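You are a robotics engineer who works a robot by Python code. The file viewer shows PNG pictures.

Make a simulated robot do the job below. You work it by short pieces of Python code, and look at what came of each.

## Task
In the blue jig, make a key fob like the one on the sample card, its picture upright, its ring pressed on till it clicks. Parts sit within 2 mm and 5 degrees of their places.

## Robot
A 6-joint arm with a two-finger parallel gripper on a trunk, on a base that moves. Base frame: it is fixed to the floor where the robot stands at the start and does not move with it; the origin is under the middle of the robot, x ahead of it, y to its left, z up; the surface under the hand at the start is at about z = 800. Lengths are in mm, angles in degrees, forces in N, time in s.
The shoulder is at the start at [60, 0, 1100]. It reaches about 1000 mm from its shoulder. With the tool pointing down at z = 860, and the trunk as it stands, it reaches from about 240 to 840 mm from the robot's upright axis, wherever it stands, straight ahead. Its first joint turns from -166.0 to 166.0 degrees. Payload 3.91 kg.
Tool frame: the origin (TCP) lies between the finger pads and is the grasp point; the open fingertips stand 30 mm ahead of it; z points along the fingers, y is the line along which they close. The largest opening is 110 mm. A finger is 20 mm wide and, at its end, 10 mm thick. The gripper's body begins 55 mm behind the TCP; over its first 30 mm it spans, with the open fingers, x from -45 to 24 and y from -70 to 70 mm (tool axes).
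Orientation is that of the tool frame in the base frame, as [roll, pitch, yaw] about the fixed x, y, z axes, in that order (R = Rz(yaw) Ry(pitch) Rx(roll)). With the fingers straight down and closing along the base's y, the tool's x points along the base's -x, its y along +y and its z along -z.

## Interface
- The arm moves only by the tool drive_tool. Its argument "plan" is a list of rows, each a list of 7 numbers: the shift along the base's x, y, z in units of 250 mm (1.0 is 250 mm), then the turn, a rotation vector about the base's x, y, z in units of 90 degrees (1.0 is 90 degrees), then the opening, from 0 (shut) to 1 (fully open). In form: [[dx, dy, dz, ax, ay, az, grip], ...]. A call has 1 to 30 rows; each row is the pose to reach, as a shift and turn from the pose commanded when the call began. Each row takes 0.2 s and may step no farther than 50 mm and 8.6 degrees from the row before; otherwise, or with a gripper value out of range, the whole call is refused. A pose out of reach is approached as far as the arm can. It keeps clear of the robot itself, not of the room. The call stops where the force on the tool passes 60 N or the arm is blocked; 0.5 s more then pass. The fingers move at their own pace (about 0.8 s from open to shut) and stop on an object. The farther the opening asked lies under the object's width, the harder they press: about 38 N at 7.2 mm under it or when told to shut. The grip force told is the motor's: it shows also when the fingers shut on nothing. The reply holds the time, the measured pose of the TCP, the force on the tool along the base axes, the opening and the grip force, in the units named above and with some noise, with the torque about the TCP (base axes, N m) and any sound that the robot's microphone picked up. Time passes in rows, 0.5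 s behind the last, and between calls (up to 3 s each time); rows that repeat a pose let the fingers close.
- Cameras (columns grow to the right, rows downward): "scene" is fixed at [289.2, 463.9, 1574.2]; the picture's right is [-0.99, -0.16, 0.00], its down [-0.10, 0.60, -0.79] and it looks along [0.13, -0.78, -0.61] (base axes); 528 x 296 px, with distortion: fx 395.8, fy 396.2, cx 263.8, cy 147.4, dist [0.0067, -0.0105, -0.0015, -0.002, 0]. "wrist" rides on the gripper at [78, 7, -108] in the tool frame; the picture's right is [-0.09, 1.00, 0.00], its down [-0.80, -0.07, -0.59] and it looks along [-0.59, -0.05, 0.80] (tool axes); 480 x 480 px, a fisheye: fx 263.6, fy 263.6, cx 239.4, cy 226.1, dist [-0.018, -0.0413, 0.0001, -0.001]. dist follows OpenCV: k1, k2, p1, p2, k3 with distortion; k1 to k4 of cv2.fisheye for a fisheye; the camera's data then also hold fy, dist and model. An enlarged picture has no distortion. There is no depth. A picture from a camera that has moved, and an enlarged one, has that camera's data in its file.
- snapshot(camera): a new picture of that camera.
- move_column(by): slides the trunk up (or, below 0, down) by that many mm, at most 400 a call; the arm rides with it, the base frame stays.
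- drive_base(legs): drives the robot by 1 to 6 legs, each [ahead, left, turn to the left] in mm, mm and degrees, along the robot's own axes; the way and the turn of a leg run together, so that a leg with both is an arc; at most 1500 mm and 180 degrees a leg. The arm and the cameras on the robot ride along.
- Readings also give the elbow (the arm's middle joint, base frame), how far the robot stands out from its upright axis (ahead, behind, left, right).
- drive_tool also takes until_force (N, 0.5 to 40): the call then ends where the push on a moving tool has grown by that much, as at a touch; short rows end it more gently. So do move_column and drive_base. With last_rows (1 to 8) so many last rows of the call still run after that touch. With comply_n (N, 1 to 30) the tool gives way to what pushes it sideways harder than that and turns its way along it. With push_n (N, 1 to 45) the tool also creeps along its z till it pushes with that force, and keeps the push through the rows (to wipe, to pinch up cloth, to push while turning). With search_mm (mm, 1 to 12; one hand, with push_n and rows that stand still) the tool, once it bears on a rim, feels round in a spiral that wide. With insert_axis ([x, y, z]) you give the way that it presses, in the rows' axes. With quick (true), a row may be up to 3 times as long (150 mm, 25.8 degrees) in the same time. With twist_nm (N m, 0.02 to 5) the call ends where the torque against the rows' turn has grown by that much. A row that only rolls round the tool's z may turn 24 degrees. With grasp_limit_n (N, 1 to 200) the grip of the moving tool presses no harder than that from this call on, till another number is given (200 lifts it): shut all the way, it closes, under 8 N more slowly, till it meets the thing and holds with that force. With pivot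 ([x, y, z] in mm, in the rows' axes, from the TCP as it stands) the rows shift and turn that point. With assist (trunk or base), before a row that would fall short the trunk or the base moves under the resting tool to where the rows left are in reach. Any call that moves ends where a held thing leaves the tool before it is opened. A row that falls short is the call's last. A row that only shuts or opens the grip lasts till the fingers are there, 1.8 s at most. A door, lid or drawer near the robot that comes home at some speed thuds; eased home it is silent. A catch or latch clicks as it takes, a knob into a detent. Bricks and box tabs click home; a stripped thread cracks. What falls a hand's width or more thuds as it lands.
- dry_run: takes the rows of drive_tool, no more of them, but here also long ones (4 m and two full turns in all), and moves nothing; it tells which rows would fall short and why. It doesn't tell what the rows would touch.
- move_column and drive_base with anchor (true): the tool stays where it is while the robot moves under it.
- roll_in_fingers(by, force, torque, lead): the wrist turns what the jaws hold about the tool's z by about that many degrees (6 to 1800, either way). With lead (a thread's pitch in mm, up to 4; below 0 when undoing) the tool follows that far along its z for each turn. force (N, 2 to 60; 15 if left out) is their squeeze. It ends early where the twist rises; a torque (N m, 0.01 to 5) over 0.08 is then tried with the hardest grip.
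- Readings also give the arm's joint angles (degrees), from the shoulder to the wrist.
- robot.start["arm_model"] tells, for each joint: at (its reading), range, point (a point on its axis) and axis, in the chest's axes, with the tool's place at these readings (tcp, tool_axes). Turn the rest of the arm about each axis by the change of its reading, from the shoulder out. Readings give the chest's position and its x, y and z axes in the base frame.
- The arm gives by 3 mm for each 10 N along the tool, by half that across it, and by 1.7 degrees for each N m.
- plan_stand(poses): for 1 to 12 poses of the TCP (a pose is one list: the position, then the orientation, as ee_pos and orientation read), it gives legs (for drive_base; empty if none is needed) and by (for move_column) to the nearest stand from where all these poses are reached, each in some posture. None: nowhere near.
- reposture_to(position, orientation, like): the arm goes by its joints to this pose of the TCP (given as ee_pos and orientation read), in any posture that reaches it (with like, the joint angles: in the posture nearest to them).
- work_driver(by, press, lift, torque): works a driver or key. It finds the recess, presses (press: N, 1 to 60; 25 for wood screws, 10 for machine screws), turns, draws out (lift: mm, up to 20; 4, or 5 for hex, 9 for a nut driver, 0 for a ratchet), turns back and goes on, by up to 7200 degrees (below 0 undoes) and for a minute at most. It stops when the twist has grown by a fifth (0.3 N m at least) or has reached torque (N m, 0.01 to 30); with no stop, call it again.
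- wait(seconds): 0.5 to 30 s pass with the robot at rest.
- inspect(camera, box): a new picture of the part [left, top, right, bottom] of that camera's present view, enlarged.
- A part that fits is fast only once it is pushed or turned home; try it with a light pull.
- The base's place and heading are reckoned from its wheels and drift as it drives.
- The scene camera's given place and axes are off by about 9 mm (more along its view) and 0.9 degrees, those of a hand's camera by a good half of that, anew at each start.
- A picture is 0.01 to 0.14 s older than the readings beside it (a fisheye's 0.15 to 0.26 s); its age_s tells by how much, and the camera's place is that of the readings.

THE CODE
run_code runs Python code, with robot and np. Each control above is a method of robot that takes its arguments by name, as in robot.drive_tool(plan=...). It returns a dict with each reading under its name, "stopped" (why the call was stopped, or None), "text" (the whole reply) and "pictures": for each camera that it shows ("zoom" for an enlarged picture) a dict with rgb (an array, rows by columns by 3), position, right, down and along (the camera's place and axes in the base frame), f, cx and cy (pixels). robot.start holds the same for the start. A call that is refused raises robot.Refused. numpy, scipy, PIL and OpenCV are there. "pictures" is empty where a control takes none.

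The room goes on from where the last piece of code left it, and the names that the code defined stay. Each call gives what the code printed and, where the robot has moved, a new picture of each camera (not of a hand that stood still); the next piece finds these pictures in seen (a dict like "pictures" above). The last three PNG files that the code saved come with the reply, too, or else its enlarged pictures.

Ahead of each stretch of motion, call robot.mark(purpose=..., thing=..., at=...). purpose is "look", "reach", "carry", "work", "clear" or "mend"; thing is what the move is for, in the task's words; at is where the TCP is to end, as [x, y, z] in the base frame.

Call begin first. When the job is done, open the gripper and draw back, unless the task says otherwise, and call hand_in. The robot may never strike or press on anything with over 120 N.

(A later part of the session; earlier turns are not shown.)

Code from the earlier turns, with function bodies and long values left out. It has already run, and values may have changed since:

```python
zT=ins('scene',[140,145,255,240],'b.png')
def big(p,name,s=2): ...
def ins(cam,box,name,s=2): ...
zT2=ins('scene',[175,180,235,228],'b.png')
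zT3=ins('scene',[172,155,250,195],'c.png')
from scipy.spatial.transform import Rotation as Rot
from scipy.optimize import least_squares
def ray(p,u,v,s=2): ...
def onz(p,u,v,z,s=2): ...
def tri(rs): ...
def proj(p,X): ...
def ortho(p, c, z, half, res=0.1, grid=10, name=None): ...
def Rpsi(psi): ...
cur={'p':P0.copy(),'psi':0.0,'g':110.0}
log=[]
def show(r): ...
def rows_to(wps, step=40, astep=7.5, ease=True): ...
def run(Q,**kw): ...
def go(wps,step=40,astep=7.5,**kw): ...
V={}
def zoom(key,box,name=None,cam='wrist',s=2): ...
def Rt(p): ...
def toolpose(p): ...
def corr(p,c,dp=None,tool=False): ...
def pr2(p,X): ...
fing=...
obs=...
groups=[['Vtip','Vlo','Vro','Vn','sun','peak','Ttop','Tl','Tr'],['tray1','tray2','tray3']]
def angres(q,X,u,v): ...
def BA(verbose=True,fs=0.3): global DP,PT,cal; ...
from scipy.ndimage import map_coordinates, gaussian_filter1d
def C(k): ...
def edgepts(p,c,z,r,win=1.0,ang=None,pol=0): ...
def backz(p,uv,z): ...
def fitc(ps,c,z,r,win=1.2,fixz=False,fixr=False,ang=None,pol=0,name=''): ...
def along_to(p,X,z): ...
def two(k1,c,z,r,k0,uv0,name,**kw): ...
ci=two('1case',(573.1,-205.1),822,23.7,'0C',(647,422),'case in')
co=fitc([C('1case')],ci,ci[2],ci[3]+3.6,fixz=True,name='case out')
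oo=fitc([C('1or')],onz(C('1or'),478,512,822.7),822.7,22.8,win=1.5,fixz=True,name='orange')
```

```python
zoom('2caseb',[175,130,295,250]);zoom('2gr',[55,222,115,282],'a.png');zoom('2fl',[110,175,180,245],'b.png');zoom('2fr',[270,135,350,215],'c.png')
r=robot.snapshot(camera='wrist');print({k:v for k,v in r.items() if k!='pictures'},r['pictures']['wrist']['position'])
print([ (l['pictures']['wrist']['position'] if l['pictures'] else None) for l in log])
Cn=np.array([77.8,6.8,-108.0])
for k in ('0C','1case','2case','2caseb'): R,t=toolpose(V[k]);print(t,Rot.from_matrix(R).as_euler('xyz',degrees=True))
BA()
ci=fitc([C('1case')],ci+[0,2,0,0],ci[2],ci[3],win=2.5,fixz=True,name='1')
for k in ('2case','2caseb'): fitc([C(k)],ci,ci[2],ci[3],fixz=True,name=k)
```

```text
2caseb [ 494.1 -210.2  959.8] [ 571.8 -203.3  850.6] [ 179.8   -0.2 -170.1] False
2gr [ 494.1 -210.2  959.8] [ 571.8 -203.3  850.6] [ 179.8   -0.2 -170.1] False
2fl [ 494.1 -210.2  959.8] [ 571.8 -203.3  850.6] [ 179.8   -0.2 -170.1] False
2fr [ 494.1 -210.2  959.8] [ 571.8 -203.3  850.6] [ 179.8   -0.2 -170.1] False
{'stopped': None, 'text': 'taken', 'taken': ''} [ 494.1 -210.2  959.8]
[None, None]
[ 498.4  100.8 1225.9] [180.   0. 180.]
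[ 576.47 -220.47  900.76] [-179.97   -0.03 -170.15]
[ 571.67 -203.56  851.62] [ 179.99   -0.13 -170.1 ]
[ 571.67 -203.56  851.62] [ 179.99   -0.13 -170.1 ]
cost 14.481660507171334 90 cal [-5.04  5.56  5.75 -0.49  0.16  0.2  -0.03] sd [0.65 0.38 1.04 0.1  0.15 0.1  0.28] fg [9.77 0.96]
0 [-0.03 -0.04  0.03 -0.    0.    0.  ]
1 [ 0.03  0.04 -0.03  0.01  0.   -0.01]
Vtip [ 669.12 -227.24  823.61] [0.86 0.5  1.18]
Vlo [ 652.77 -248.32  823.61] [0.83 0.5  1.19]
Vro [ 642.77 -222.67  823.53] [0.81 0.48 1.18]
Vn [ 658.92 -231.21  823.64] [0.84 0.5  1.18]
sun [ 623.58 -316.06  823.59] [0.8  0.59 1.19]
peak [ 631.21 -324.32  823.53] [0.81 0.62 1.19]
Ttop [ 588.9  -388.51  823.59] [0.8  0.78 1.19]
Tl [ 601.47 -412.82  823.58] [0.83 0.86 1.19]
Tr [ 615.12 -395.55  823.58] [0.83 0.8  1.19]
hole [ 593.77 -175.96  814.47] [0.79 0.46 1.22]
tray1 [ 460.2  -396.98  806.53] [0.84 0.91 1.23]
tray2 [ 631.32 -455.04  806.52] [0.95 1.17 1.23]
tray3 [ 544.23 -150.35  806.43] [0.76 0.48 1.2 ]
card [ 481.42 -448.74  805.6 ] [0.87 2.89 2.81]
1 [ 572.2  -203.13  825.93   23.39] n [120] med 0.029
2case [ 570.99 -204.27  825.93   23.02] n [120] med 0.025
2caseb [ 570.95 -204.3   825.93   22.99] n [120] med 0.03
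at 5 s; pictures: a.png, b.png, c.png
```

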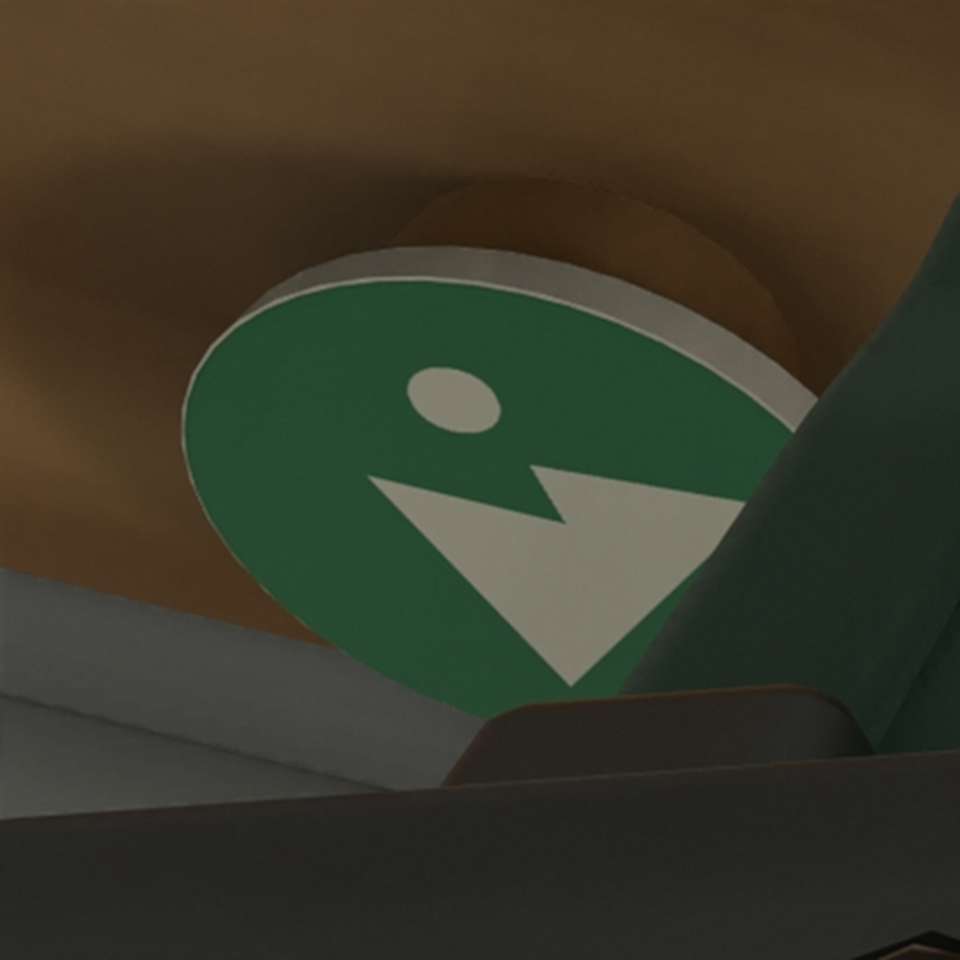

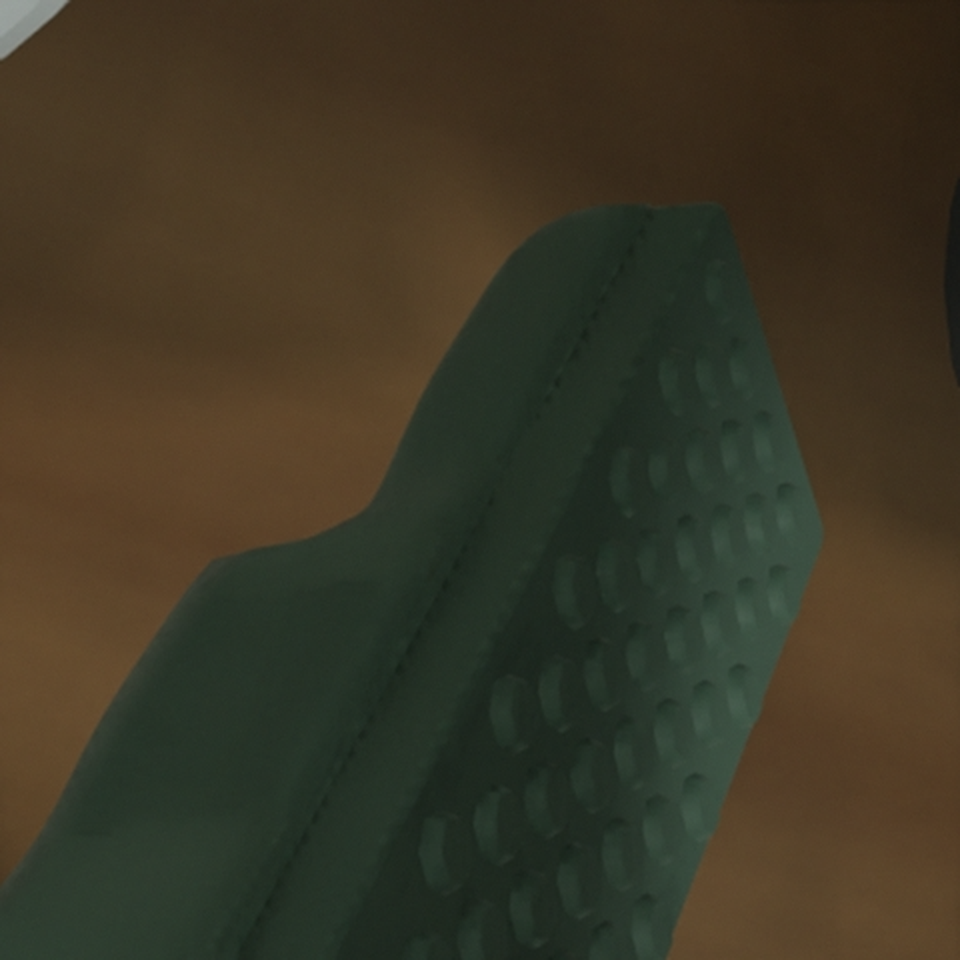

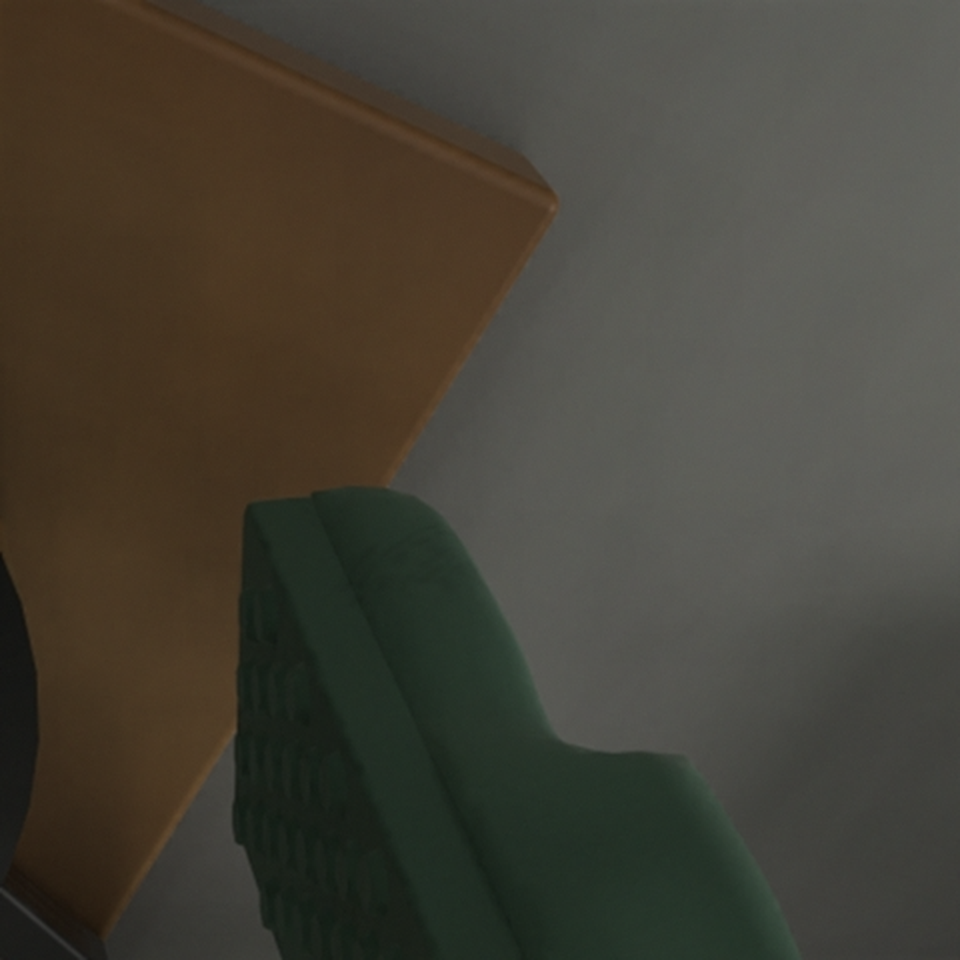

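```python
import inspect as _i
fing+= [('2fl',(724,204),1,-1,73),('2fl',(825,530),-1,-1,73),('2fr',(245,504),1,1,73),('2fr',(233,835),-1,1,73)]
obs['sun'].append(('2gr',454,400));obs['peak'].append(('2gr',367,475));obs['Vro'].append(('2or',450,470))
obs['BL']=[('0C',353,781),('2gr',571,687)];obs['notch']=[('0C',334,716),('2gr',567,523)];groups[0]+=['BL','notch']
obs['tabA']=[('1case',816,729),('2case',861,735)];obs['tabB']=[('1case',708,824),('2case',739,834)];obs['hole'].append(('2case',744,740));groups.append(['hole','tabA','tabB'])
obs['tray3'].append(('2fr',556,205));obs['Ttop'].append(('2all',338,799));obs['Tl'].append(('2all',293,825));obs['Tr'].append(('2all',358,855))
def BA(verbose=True,fs=0.3,ps=1.0,as_=0.15):
    global cal,PT,DP
    names=list(obs); stn=sorted({o[0][0] for n in names for o in obs[n]})
    X0=np.array([tri([ray(corr(V[k],cal),u,v) for k,u,v in obs[n]])[0] for n in names])
    def unpack(x): return x[:7],x[7:9],dict(zip(stn,x[9:9+6*len(stn)].reshape(-1,6))),dict(zip(names,x[9+6*len(stn):].reshape(-1,3)))
    def f(x):
        c,fg,dp,X=unpack(x); res=[c[:3]/6,c[3:6]/0.6,[c[6]/fs],[(fg[0]-10)/0.5,(fg[1]-0.8)/0.6]]
        for s in stn: res+= [dp[s][:3]/ps,dp[s][3:]/as_]
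        Q={}
        for n in names:
            for k,u,v in obs[n]:
                if k not in Q: Q[k]=corr(V[k],c,dp[k[0]])
                res.append(angres(Q[k],X[n],u,v)/max(0.0004,0.4/V[k]['f']))
        for k,a,sx,sy,w in fing:
            res.append(angres(corr(V[k],c,tool=True),np.array([sx*fg[0],sy*(w/2+fg[1]),30]),*a)/0.0012)
        for g in groups:
            z=np.array([X[n][2] for n in g]); res.append((z-z.mean())/0.2)
        return np.concatenate(res)
    s=least_squares(f,np.r_[cal,10,1,np.zeros(6*len(stn)),X0.ravel()])
    cal,fg,DP,PT=unpack(s.x); sd=np.sqrt(np.diag(np.linalg.inv(s.jac.T@s.jac)))
    print('cost',s.cost,len(s.fun)-len(s.x),'cal',cal,'sd',sd[:7],'fg',fg)
    for k in DP: print(k,DP[k])
    if verbose:
        sX=unpack(sd)[3]
        for n in names: print(n,PT[n],sX[n])
BA()
ci=fitc([C('1case'),C('2case'),C('0C')],ci,826.5,23.2,win=2,name='all')
def T(k): # camera in a level tool-centred frame: x ahead (away from camera), y left, z up
    q=corr(V[k],cal,tool=True);F=np.diag([-1.,1,-1])
    for a in ('position','right','down','along'): q[a]=F@q[a]
    return q
for z in (-25,-27,-29): fitc([T('2case')],(0,0),z,23.2,win=2.5,fixz=True,name='tool')
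```

```text
cost 34.83679611763472 143 cal [-5.35  5.67  5.63 -0.42  0.32  0.15  0.09] sd [0.71 0.49 0.94 0.15 0.22 0.1  0.28] fg [9.77 0.87]
0 [-0.09  0.1  -0.01  0.02  0.    0.04]
1 [ 0.07 -0.5  -0.99  0.01  0.03 -0.01]
2 [ 0.01  0.4   1.    0.07  0.02 -0.04]
Vtip [ 669.3  -227.78  821.96] [1.03 0.78 1.33]
Vlo [ 652.98 -248.9   822.  ] [1.   0.8  1.33]
Vro [ 642.99 -223.31  821.82] [0.98 0.75 1.32]
Vn [ 659.09 -231.76  822.03] [1.01 0.78 1.33]
sun [ 623.99 -316.83  821.96] [0.97 0.94 1.34]
peak [ 631.65 -325.16  821.86] [0.99 0.97 1.34]
Ttop [ 589.34 -389.76  821.93] [0.98 1.19 1.34]
Tl [ 602.   -414.16  821.95] [1.02 1.3  1.34]
Tr [ 615.62 -396.75  821.98] [1.02 1.23 1.34]
hole [ 593.78 -176.47  812.87] [0.94 0.69 1.3 ]
tray1 [ 460.46 -397.49  806.37] [1.03 1.33 1.33]
tray2 [ 631.03 -454.63  806.37] [1.19 1.69 1.33]
tray3 [ 543.6  -150.05  806.32] [0.91 0.68 1.3 ]
card [ 481.52 -449.23  805.3 ] [1.08 3.79 3.68]
BL [ 652.38 -317.44  822.01] [1.04 0.98 1.34]
notch [ 635.15 -312.62  822.03] [1.   0.94 1.34]
tabA [ 592.49 -167.22  812.93] [0.95 0.69 1.32]
tabB [ 603.06 -175.47  812.88] [0.97 0.7  1.32]
all [ 571.88 -203.84  825.42   23.28] n [120, 120, 120] med 0.033
tool [ -1.16  -0.5  -25.    22.86] n [120] med 0.029
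tool [ -0.04  -0.7  -27.    23.22] n [120] med 0.03
tool [  1.08  -0.91 -29.    23.57] n [120] med 0.028
at 5 s; pictures: none, as the robot has not moved
```

```python
r=robot.wait(seconds=0.5);log.append(r);show(r)
zoom('3case',[175,130,295,250])
print(toolpose(V['3case'])[1])
fitc([T('3case')],(0,-0.7),-27,23.2,win=2,fixz=True,name='tool')
```

```text
{'time_s': 5.6, 'ee_pos': [571.8, -203.2, 850.9], 'orientation': [179.8, -0.2, -170.1], 'ft_force': [0.1, 0.0, 0.5], 'wrist_torque': [0.04, -0.01, 0.0], 'width': 73.0, 'gripper_force': 0.0, 'stopped': None, 'joint angles': [14.9, 59.6, 0.0, 79.2, -0.1, 41.4, -24.8], 'chest position': [1.7, 0.4, 1099.9]}
['mean force: [0.2, -0.06, 0.09]']
3case [ 494.1 -210.1  960.1] [ 571.8 -203.2  850.9] [ 179.8   -0.2 -170.1] False
[ 571.68 -203.45  851.93]
tool [  1.24  -1.29 -27.    23.57] n [120] med 0.029
at 6 s; pictures: scene, wrist, 040_zoom.png
```

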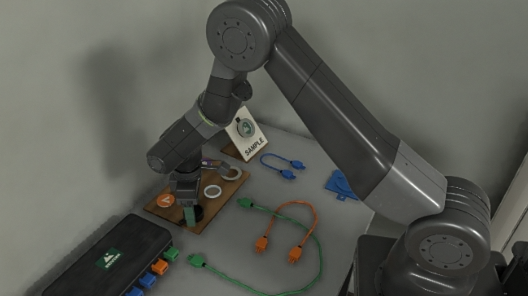

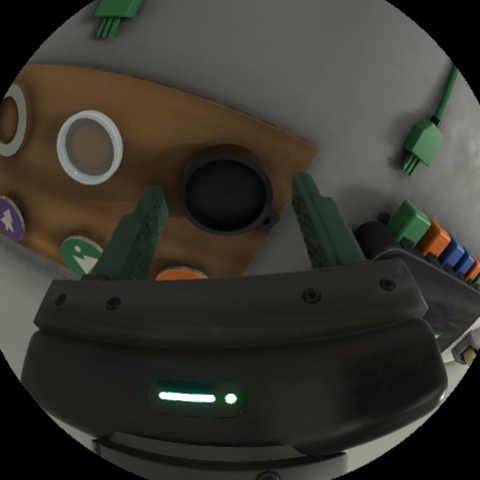

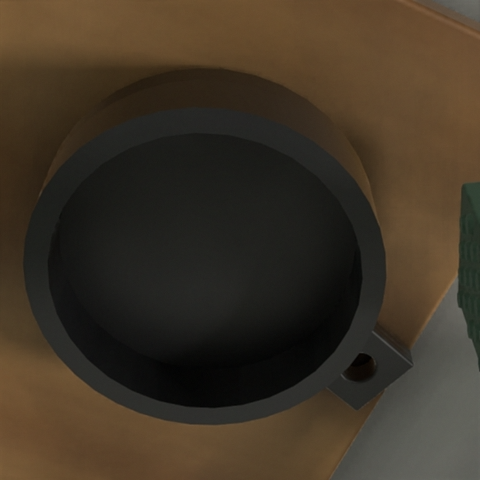

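```python
def settle():
    r=robot.wait(seconds=0.5);log.append(r);show(r);return r
def loc(dx,dy,dz=0,psi=None):
    a=np.radians(cur['psi'] if psi is None else psi);return np.array([dx*np.cos(a)-dy*np.sin(a),dx*np.sin(a)+dy*np.cos(a),dz])
zoom('3gr',[55,222,115,282]);zoom('3all',[20,60,200,280]);zoom('3fr',[270,135,350,215]);zoom('3lens',[48,105,135,192])
p=cur['p']+loc(0.2,-1.0,-2.2)
r=run([[*p,10,62],[*p,10,0]],grasp_limit_n=22)
settle()
zoom('4case',[165,130,295,260],'a.png')
a=fitc([T('4case')],(0,0),-23,23.25,win=2,fixz=True,name='tool')
a=fitc([T('4case')],a,a[2],23.25,win=1,fixr=True,name='tool')
print(toolpose(V['4case'])[1],cur)
```

```text
3gr [ 494.1 -210.1  960.1] [ 571.8 -203.2  850.9] [ 179.8   -0.2 -170.1] False
3all [ 494.1 -210.1  960.1] [ 571.8 -203.2  850.9] [ 179.8   -0.2 -170.1] False
3fr [ 494.1 -210.1  960.1] [ 571.8 -203.2  850.9] [ 179.8   -0.2 -170.1] False
3lens [ 494.1 -210.1  960.1] [ 571.8 -203.2  850.9] [ 179.8   -0.2 -170.1] False
{'time_s': 7.4, 'ee_pos': [571.0, -204.2, 849.6], 'orientation': [-180.0, 0.1, -170.1], 'ft_force': [1.0, -0.9, 2.6], 'wrist_torque': [0.03, -0.05, -0.02], 'width': 52.9, 'gripper_force': 22.0, 'stopped': None, 'joint angles': [15.1, 59.8, 0.0, 79.1, 0.1, 40.9, -25.0], 'chest position': [1.6, 0.3, 1099.9]}
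["joints allow a turn about the tool's z of: [190.0, -140.0]"]
{'time_s': 7.9, 'ee_pos': [570.9, -204.0, 849.6], 'orientation': [-179.9, 0.1, -170.1], 'ft_force': [0.5, -0.6, 2.0], 'wrist_torque': [0.03, -0.02, -0.03], 'width': 52.9, 'gripper_force': 21.8, 'stopped': None, 'joint angles': [15.0, 59.8, 0.0, 79.2, -0.1, 40.8, -24.9], 'chest position': [1.5, 0.4, 1099.9]}
['mean force: [0.2, -0.5, 2.76]']
4case [ 493.8 -211.1  958. ] [ 570.9 -204.   849.6] [-179.9    0.1 -170.1] False
tool [ -0.82   0.1  -23.    23.16] n [120] med 0.032
tool [ -0.53   0.05 -23.5   23.25] n [120] med 0.032
[ 571.89 -204.45  850.2 ] {'p': array([ 573.37, -206.15,  846.8 ]), 'psi': np.float64(10.0), 'g': np.float64(0.0)}
at 8 s; pictures: scene, wrist, a.png
```

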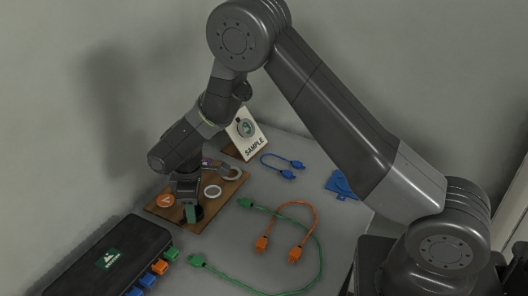

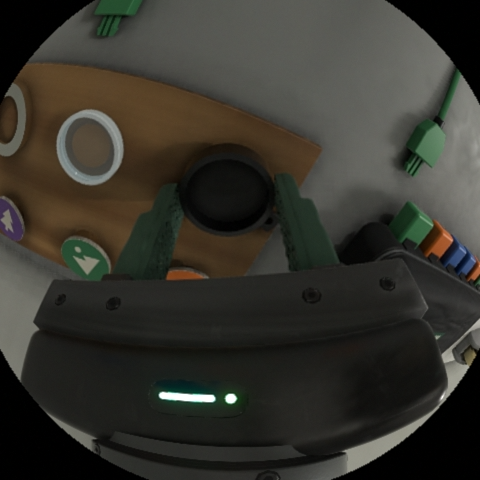

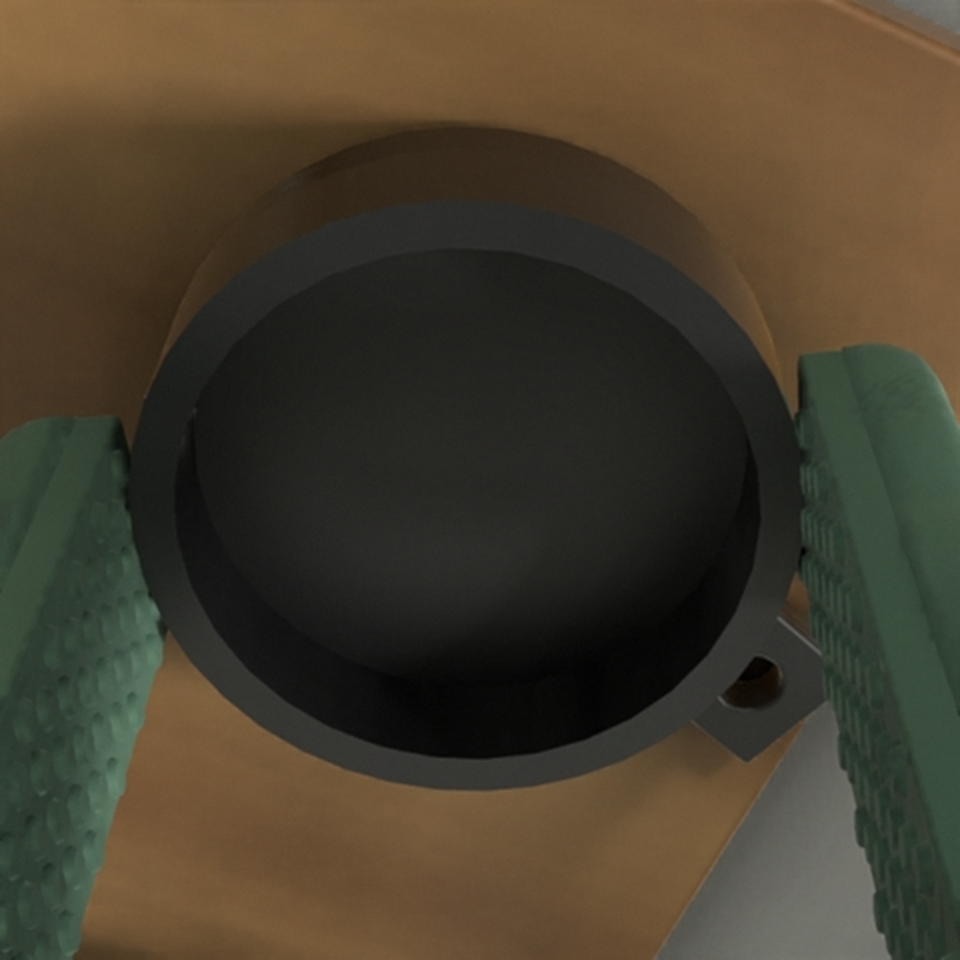

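```python
robot.mark(purpose='carry',thing='key fob case',at=[177,-393,850])
p=cur['p'].copy()
r=go([(p+[0,0,22],10,0),(p+[-15,-8,50],7,0),(p+[-60,-35,70],-3,0),((246,-394,917),-58,0)])
settle()
```

```text
{'time_s': 11.2, 'ee_pos': [244.5, -391.7, 918.2], 'orientation': [179.9, 0.1, 122.0], 'ft_force': [0.8, 0.0, -0.1], 'wrist_torque': [-0.01, 0.01, -0.03], 'width': 31.6, 'gripper_force': 0.0, 'stopped': 'stopped in row 13: the held thing left the tool; the commanded pose is now the measured one', 'joint angles': [56.3, 43.4, 0.0, 101.2, 0.2, 35.3, 1.6], 'chest position': [0.8, -1.2, 1099.8]}
["joints allow a turn about the tool's z of: [170.0, -170.0]", 'stopped in row 13: the held thing left the tool; the commanded pose is now the measured one']
{'time_s': 11.9, 'ee_pos': [244.9, -391.8, 917.8], 'orientation': [179.8, -0.1, 122.1], 'ft_force': [0.6, -0.9, 0.0], 'wrist_torque': [-0.02, 0.01, 0.0], 'width': 16.7, 'gripper_force': 0.0, 'stopped': None, 'joint angles': [56.3, 43.5, 0.0, 101.1, 0.2, 35.4, 1.6], 'chest position': [0.8, -1.3, 1099.8]}
['mean force: [0.17, -0.2, -0.21]']
at 12 s; pictures: scene, wrist
```

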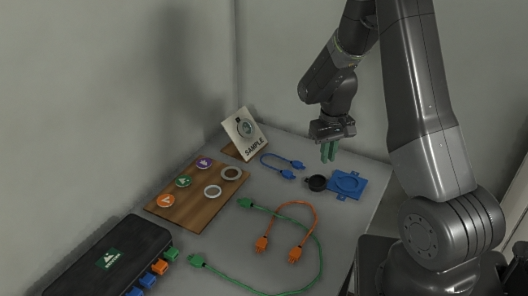

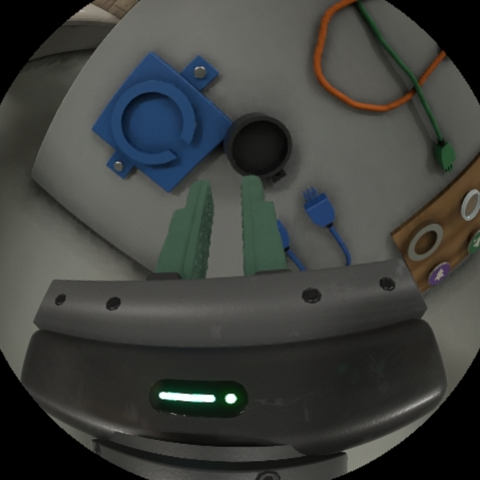

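```python
zoom('5case',[213,100,303,190],'a.png');zoom('5jig',[85,45,245,205],'b.png');zoom('5jig2',[103,72,207,176])
zs=ins('scene',[295,160,372,208],'c.png')
print(cur,toolpose(V['5case']))
```

```text
5case [ 208.9 -323.1 1027.2] [ 244.9 -391.8  917.8] [179.8  -0.1 122.1] False
5jig [ 208.9 -323.1 1027.2] [ 244.9 -391.8  917.8] [179.8  -0.1 122.1] False
5jig2 [ 208.9 -323.1 1027.2] [ 244.9 -391.8  917.8] [179.8  -0.1 122.1] False
c.png (296, 528, 3) {'position': array([ 289.2,  463.9, 1574.2]), 'right': array([-0.99, -0.16,  0.  ]), 'down': array([-0.1 ,  0.6 , -0.79]), 'along': array([ 0.13, -0.78, -0.61]), 'f': 2440.3, 'cx': -166.3, 'cy': -77.9, 'age_s': 0.073}
{'p': array([ 244.5, -391.7,  918.2]), 'psi': np.float64(-58.0), 'g': np.float64(0.0)} (array([[-0.53,  0.85,  0.  ],
       [ 0.85,  0.53,  0.  ],
       [ 0.  ,  0.  , -1.  ]]), array([ 244.43, -392.49,  919.1 ]))
at 12 s; pictures: a.png, b.png, c.png
```

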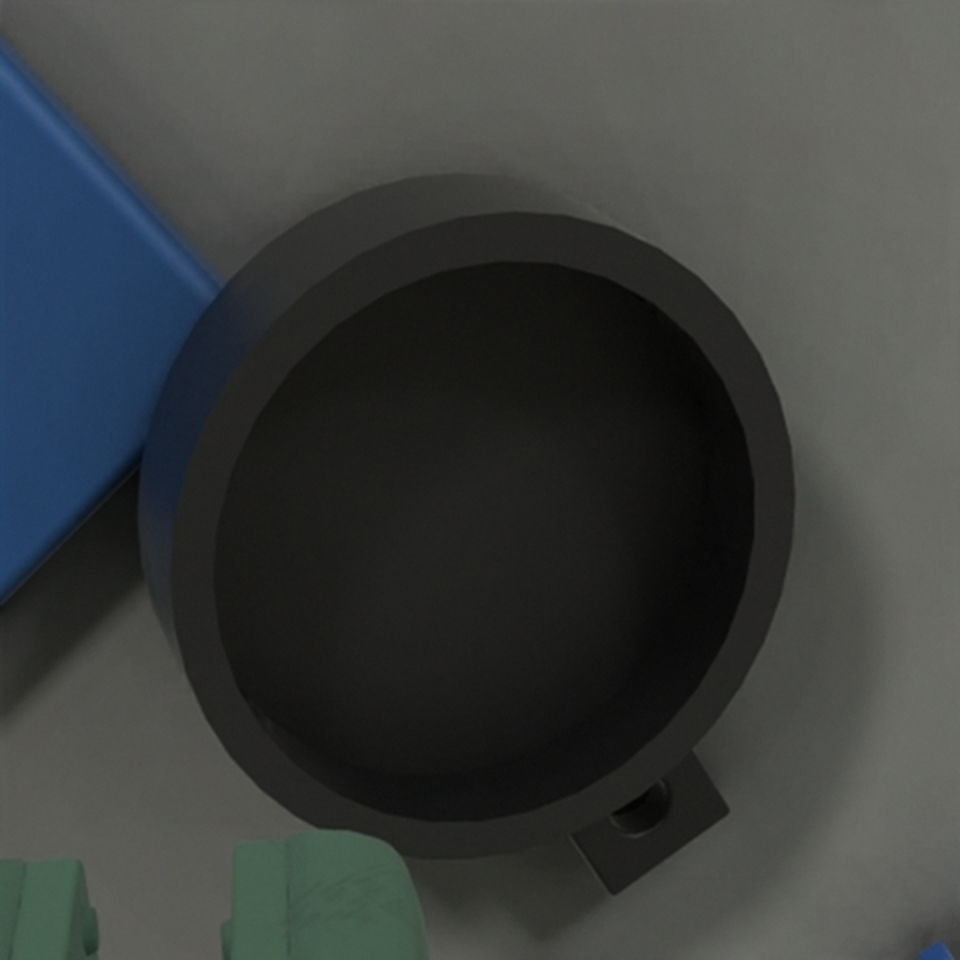

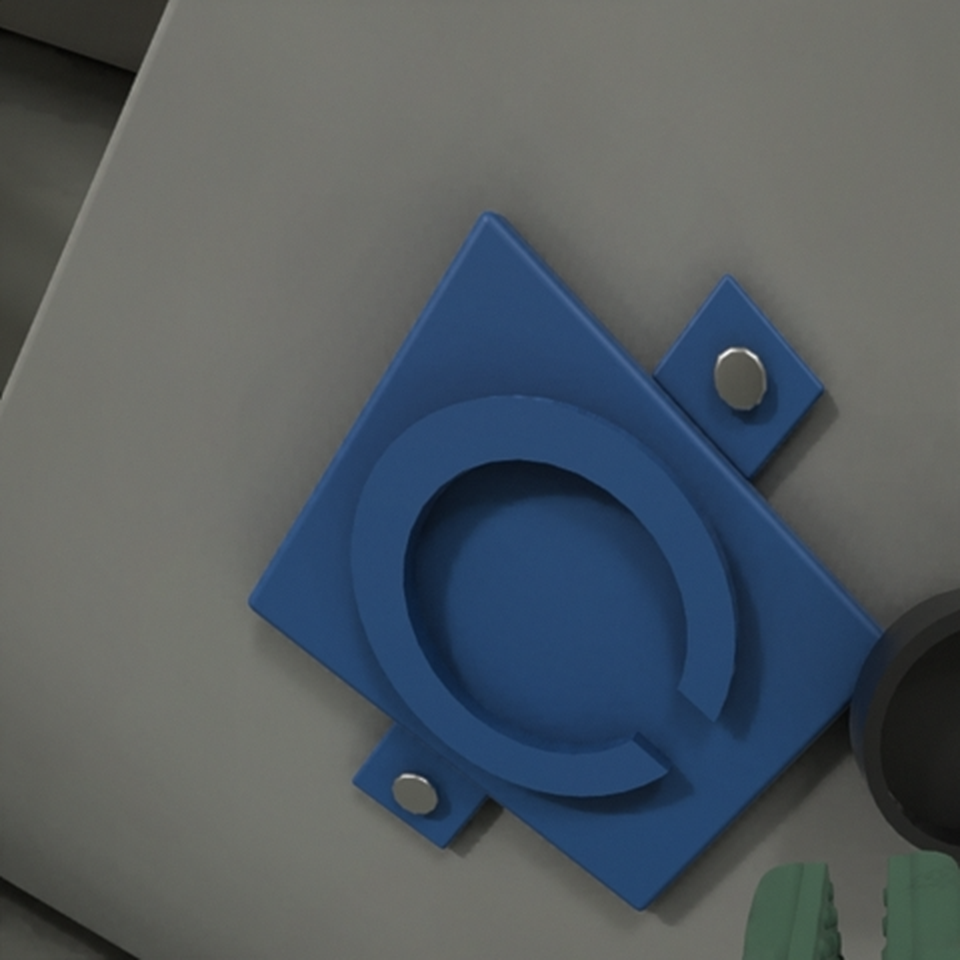

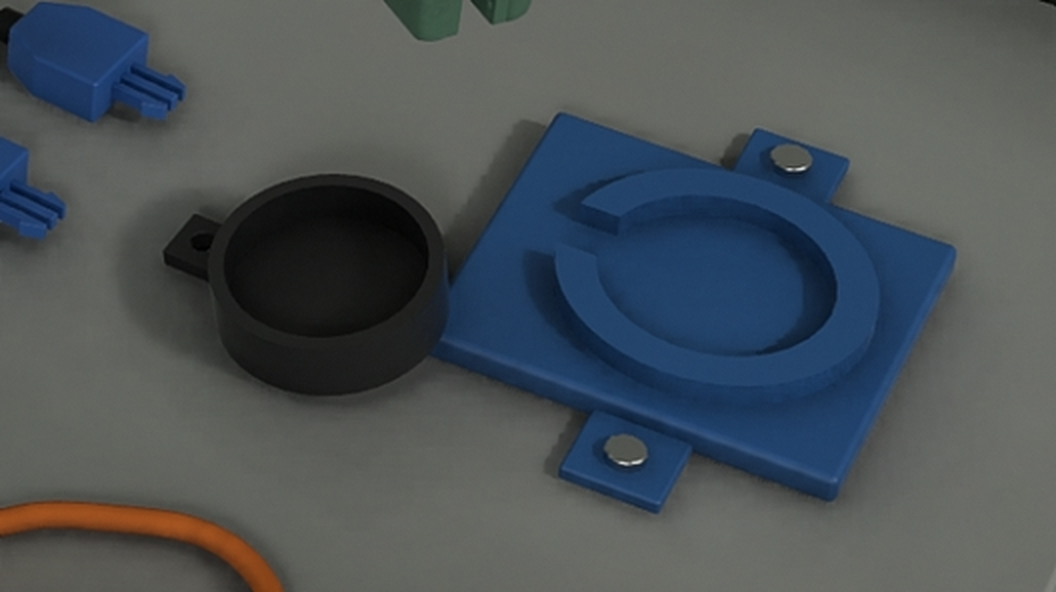

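```python
# scene camera calibration from known points (+ jig points seen in both)
sc=[(zT3,(214,369),'sun'),(zT3,(190,338),'peak'),(zT3,(84,349),'BL'),(zT3,(473,166),'Ttop'),(zT3,(450,89),'Tl'),(zT3,(367,132),'Tr'),(zT3,(380,18),'tray2'),(zT2,(245,510),'hole'),(zT2,(91,286),'Vro'),(zT2,(90,195),'Vlo'),(zT2,(200,510),'tabB'),(zT,(859,172),'tray1')]
jg={'gRo':((581,203),(668,770)),'gRi':((620,217),(633,739)),'gLo':((556,251),(714,721)),'gLi':((597,261),(677,690)),'sR':((791,157),(415,793)),'sL':((626,449),(740,380)),'cFR':((559,112),(640,910)),'cBR':((957,247),(248,602)),'cBL':((836,483),(487,213))}
def scorr(p,x):
    q=dict(p);R=Rot.from_rotvec(x[3:6],degrees=True);q['position']=p['position']+x[:3]
    for a in ('right','down','along'): q[a]=R.apply(p[a])
    return q
def f(x):
    X=x[6:].reshape(-1,3);res=[x[:3]/10,x[3:6]/0.9]
    for p,a,n in sc: res.append(angres(scorr(p,x),PT[n],*a)/0.0004)
    for (n,(a,b)),Y in zip(jg.items(),X): res+= [angres(scorr(zs,x),Y,*a)/0.0004,angres(C('5jig'),Y,*b)/0.002]
    return np.concatenate(res)
s=least_squares(f,np.r_[np.zeros(6),np.array([onz(C('5jig'),*b,812) for a,b in jg.values()]).ravel()]);scal=s.x[:6];print(s.cost,scal)
JP=dict(zip(jg,s.x[6:].reshape(-1,3)))
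for n in JP: print(n,JP[n])
zj=814.5
ji=fitc([C('5jig2')],onz(C('5jig'),545,615,zj),zj,27.6,win=2,fixz=True,ang=np.arange(0,320,3),name='jig in')
jo=fitc([C('5jig2')],ji,zj,37,win=1.2,fixz=True,ang=np.arange(0,320,3),name='jig out')
G={n:onz(C('5jig'),*jg[n][1],zj) for n in ('gRo','gRi','gLo','gLi')}
az=lambda d:np.degrees(np.arctan2(d[1],d[0]))
print(az((G['gRo']+G['gLo'])/2-jo[:3]),az((G['gRi']+G['gLi'])/2-jo[:3]),np.linalg.norm(G['gRi']-G['gLi']),np.linalg.norm(G['gRo']-G['gLo']),az(JP['sL']-JP['sR'])-90,az(JP['cFR']-JP['cBR']))
_=ortho(C('5jig2'),jo,zj,45,0.1,5,'a.png')
def tilt(p,rv,c):
    # camera expressed in a frame turned by rv about c
    R=Rot.from_rotvec([rv[0],rv[1],0],degrees=True).inv();q=dict(p);q['position']=R.apply(p['position']-c[:3])
    for a in ('right','down','along'): q[a]=R.apply(p[a])
    return q
def fit3(ps,x,radii,wins=(1.2,0.8,0.5),angs=None,name='',dzs=None):
    x=np.array(x,float);dzs=dzs or [0]*len(radii);angs=angs or [None]*len(radii)
    for w in wins:
        E=[(p,r,dz,edgepts(tilt(p,x[3:],x),(0,0),dz,r,w,an)) for p in ps for r,dz,an in zip(radii,dzs,angs)]
        s=least_squares(lambda y:np.concatenate([np.linalg.norm(backz(tilt(p,y[3:],y),e,dz)[:,:2],axis=1)-r for p,r,dz,e in E if len(e)]),x,loss='soft_l1',f_scale=0.06);x=s.x
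    print(name,x,[len(e[3]) for e in E],np.median(abs(s.fun)).round(3));return x
ip=np.array([(520,262),(754,500),(450,821),(215,570),(300,365),(680,325),(665,735),(270,742)])/2.
op=np.array([(520,212),(795,490),(450,859),(172,570)])/2.
s=least_squares(lambda y:np.r_[np.linalg.norm(backz(tilt(C('5case'),y[3:],y),ip,0)[:,:2],axis=1)-23.25,np.linalg.norm(backz(tilt(C('5case'),y[3:],y),op,0)[:,:2],axis=1)-26.83],[265,-360,821,-3,9]);print(s.x)
cs=fit3([C('5case')],s.x,[23.25,26.83],name='case')
print(tri([(C('5case')['position'],(cs[:3]-C('5case')['position'])/np.linalg.norm(cs[:3]-C('5case')['position'])),ray(scorr(zs,scal),326,261)]))
q=tilt(C('5case'),cs[3:],cs);a=onz(q,729,811,-12.6);b=onz(q,614,894,-12.6);print(a,b,az(a+b),az(a-b)-90)
_=ortho(q,(0,0),0,45,0.1,5,'b.png')
```

```text
6.584722731996365 [-6.94 -0.91  5.9   0.2   0.59  0.45]
gRo [ 206.21 -416.5   815.03]
gRi [ 197.22 -413.37  814.86]
gLo [ 211.28 -403.56  810.66]
gLi [ 202.01 -400.41  811.88]
sR [ 156.13 -450.6   807.73]
sL [ 193.95 -344.02  807.3 ]
cFR [ 211.3  -456.69  808.16]
cBR [ 118.53 -423.75  808.74]
cBL [ 147.8  -341.28  807.49]
jig in [ 174.68 -397.68  814.5    27.47] n [107] med 0.031
jig out [ 174.67 -397.64  814.5    37.02] n [107] med 0.032
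-19.09474951964531 -19.469974829671713 14.935116533746278 15.525168613080236 -19.534510755783273 -19.549354246023928
[ 264.27 -377.47  823.44   -6.36    9.63]
case [ 264.04 -377.4   823.44   -6.38    9.98] [120, 116] 0.019
(array([ 264.31, -377.71,  822.28]), [np.float64(0.01), np.float64(0.01)])
[ 39.83 -14.02 -12.6 ] [ 33.4  -25.79 -12.6 ] -28.525978150452076 -28.67085801601246
at 12 s; pictures: a.png, b.png
```

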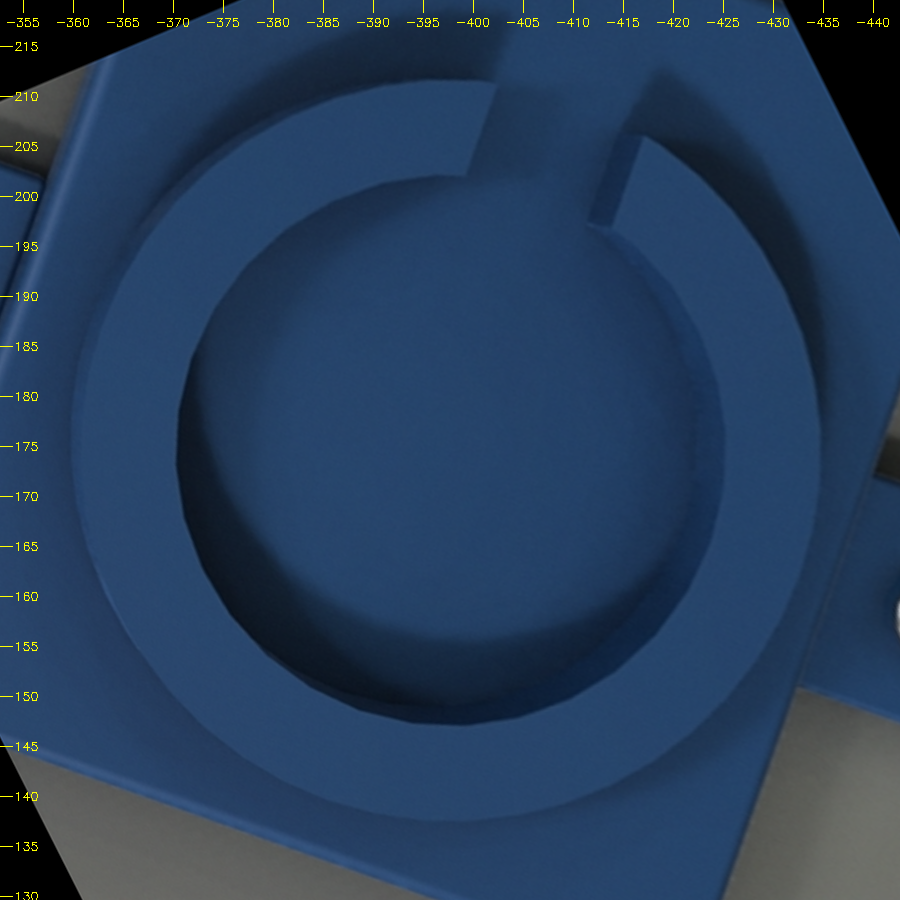

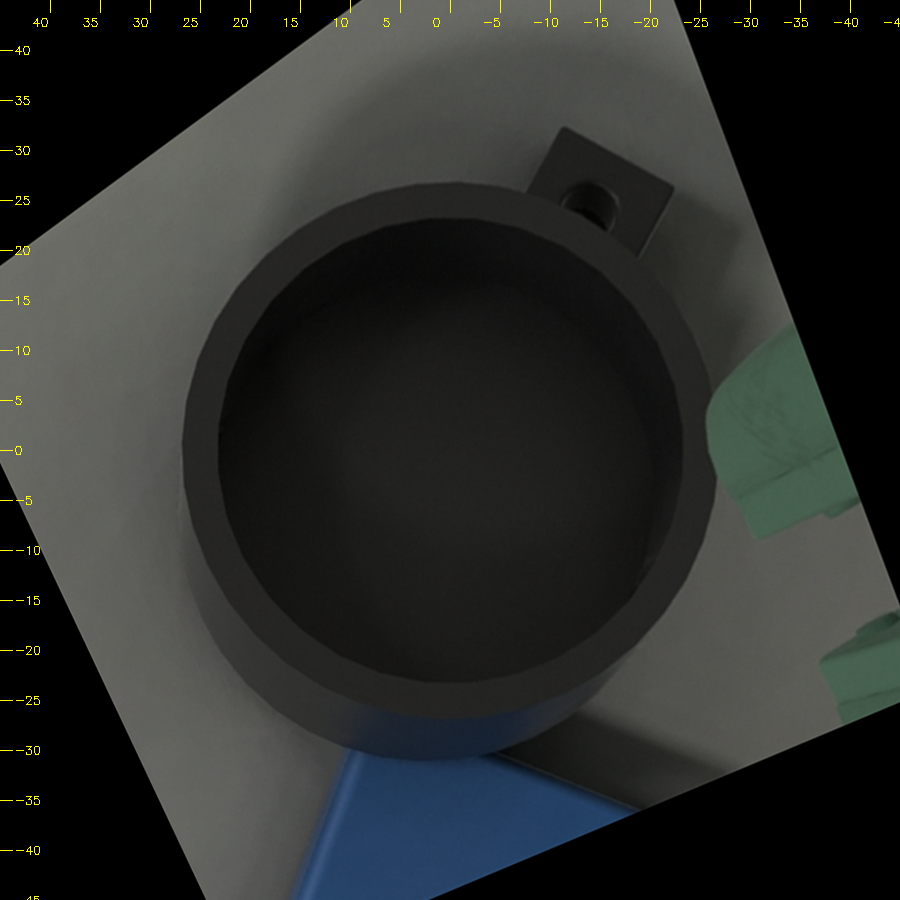

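```python
from scipy.spatial.transform import Slerp
R,t=toolpose(V['5case']);print(Rot.from_matrix(R).as_euler('xyz',degrees=True))
cur['p']=t.copy();cur['R']=Rot.from_matrix(R)
def path(wps,step=40,astep=7.5,ease=True):
    P=[cur['p']]+[np.array(w[0],float) for w in wps];Rs=[cur['R']]+[w[1] if isinstance(w[1],Rot) else Rpsi(w[1]) for w in wps];Gs=[w[2] for w in wps]
    L=[max(np.linalg.norm(P[i+1]-P[i])/step,np.degrees((Rs[i+1]*Rs[i].inv()).magnitude())/astep,1e-3) for i in range(len(wps))]
    S=np.r_[0,np.cumsum(L)];n=int(np.ceil(S[-1]));w=np.ones(n)
    if ease and n>=2: w=np.r_[0.5,np.ones(n-1),0.6,0.25]
    s=np.minimum(np.cumsum(w)/w.sum()*S[-1],S[-1]);sl=Slerp(S,Rot.concatenate(Rs));P=np.array(P)
    return [(np.array([np.interp(u,S,P[:,k]) for k in range(3)]),sl(u),Gs[min(max(np.searchsorted(S,u)-1,0),len(Gs)-1)]) for u in s]
def run(Q,**kw):
    for i in range(0,len(Q),30):
        q=Q[i:i+30]
        plan=[[float(x) for x in [*((p-cur['p'])/250),*((R*cur['R'].inv()).as_rotvec(degrees=True)/90),np.clip(g/110,0,1)]] for p,R,g in q]
        r=robot.drive_tool(plan=plan,**kw);log.append(r);show(r)
        cur['p'],cur['R'],cur['g']=np.array(q[-1][0],float),q[-1][1],q[-1][2]
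        if r['stopped']:
            cur['p']=np.array(r['ee_pos']);cur['R']=Rot.from_euler('xyz',r['orientation'],degrees=True)
        cur['psi']=az(-cur['R'].apply([1,0,0]))
        if r['stopped']: break
    return r
def go(wps,step=40,astep=7.5,**kw): return run(path(wps,step,astep),**kw)
Rc=Rot.from_rotvec([cs[3],cs[4],0],degrees=True);nrm=Rc.apply([0,0,1]);Rg=Rc*Rpsi(-56)
pg=np.array([264.1,-377.5,823.1])+nrm*20.3
robot.mark(purpose='mend',thing='key fob case',at=[float(v) for v in pg])
r=go([(pg+nrm*28,Rg,70),(pg,Rg,70)],step=15)
settle()
zoom('6case',[165,130,295,260],'a.png');zoom('6jig',[30,70,190,230],'b.png')
_=ins('scene',[175,195,225,235],'c.png')
print(toolpose(V['6case'])[1],pg)
h=fit3([T('6case')],[0,0,-20.5,0,0],[23.25,26.83],wins=(1.6,1.2,0.8,0.5),name='in tool')
```

```text
[179.87  -0.06 121.93]
{'time_s': 14.3, 'ee_pos': [268.0, -376.2, 843.3], 'orientation': [-168.6, -0.2, 124.1], 'ft_force': [-0.1, 1.8, 0.2], 'wrist_torque': [0.01, -0.03, 0.04], 'width': 69.5, 'gripper_force': 0.0, 'stopped': None, 'joint angles': [48.0, 54.5, 0.0, 106.2, -29.2, 23.8, 35.2], 'chest position': [1.1, -1.4, 1099.8]}
["joints allow a turn about the tool's z of: [130.0, -210.0]"]
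{'time_s': 14.8, 'ee_pos': [267.6, -375.6, 843.6], 'orientation': [-168.1, -0.6, 124.1], 'ft_force': [-0.2, 0.3, -0.3], 'wrist_torque': [0.0, 0.01, 0.03], 'width': 69.5, 'gripper_force': 0.2, 'stopped': None, 'joint angles': [47.7, 54.6, 0.0, 106.0, -29.5, 24.4, 35.6], 'chest position': [1.1, -1.3, 1099.8]}
['mean force: [0.11, -0.02, -0.27]']
6case [ 250.1 -296.   948.4] [ 267.6 -375.6  843.6] [-168.1   -0.6  124.1] False
6jig [ 250.1 -296.   948.4] [ 267.6 -375.6  843.6] [-168.1   -0.6  124.1] False
c.png (296, 528, 3) {'position': array([ 289.2,  463.9, 1574.2]), 'right': array([-0.99, -0.16,  0.  ]), 'down': array([-0.1 ,  0.6 , -0.79]), 'along': array([ 0.13, -0.78, -0.61]), 'f': 2932.3, 'cx': 736.0, 'cy': -352.4, 'age_s': 0.067}
[ 269.25 -376.11  843.62] [ 267.61 -375.26  842.97]
in tool [ -0.61  -0.25 -20.85   0.1    0.03] [120, 117] 0.023
at 15 s; pictures: scene, wrist, a.png, b.png, c.png
```

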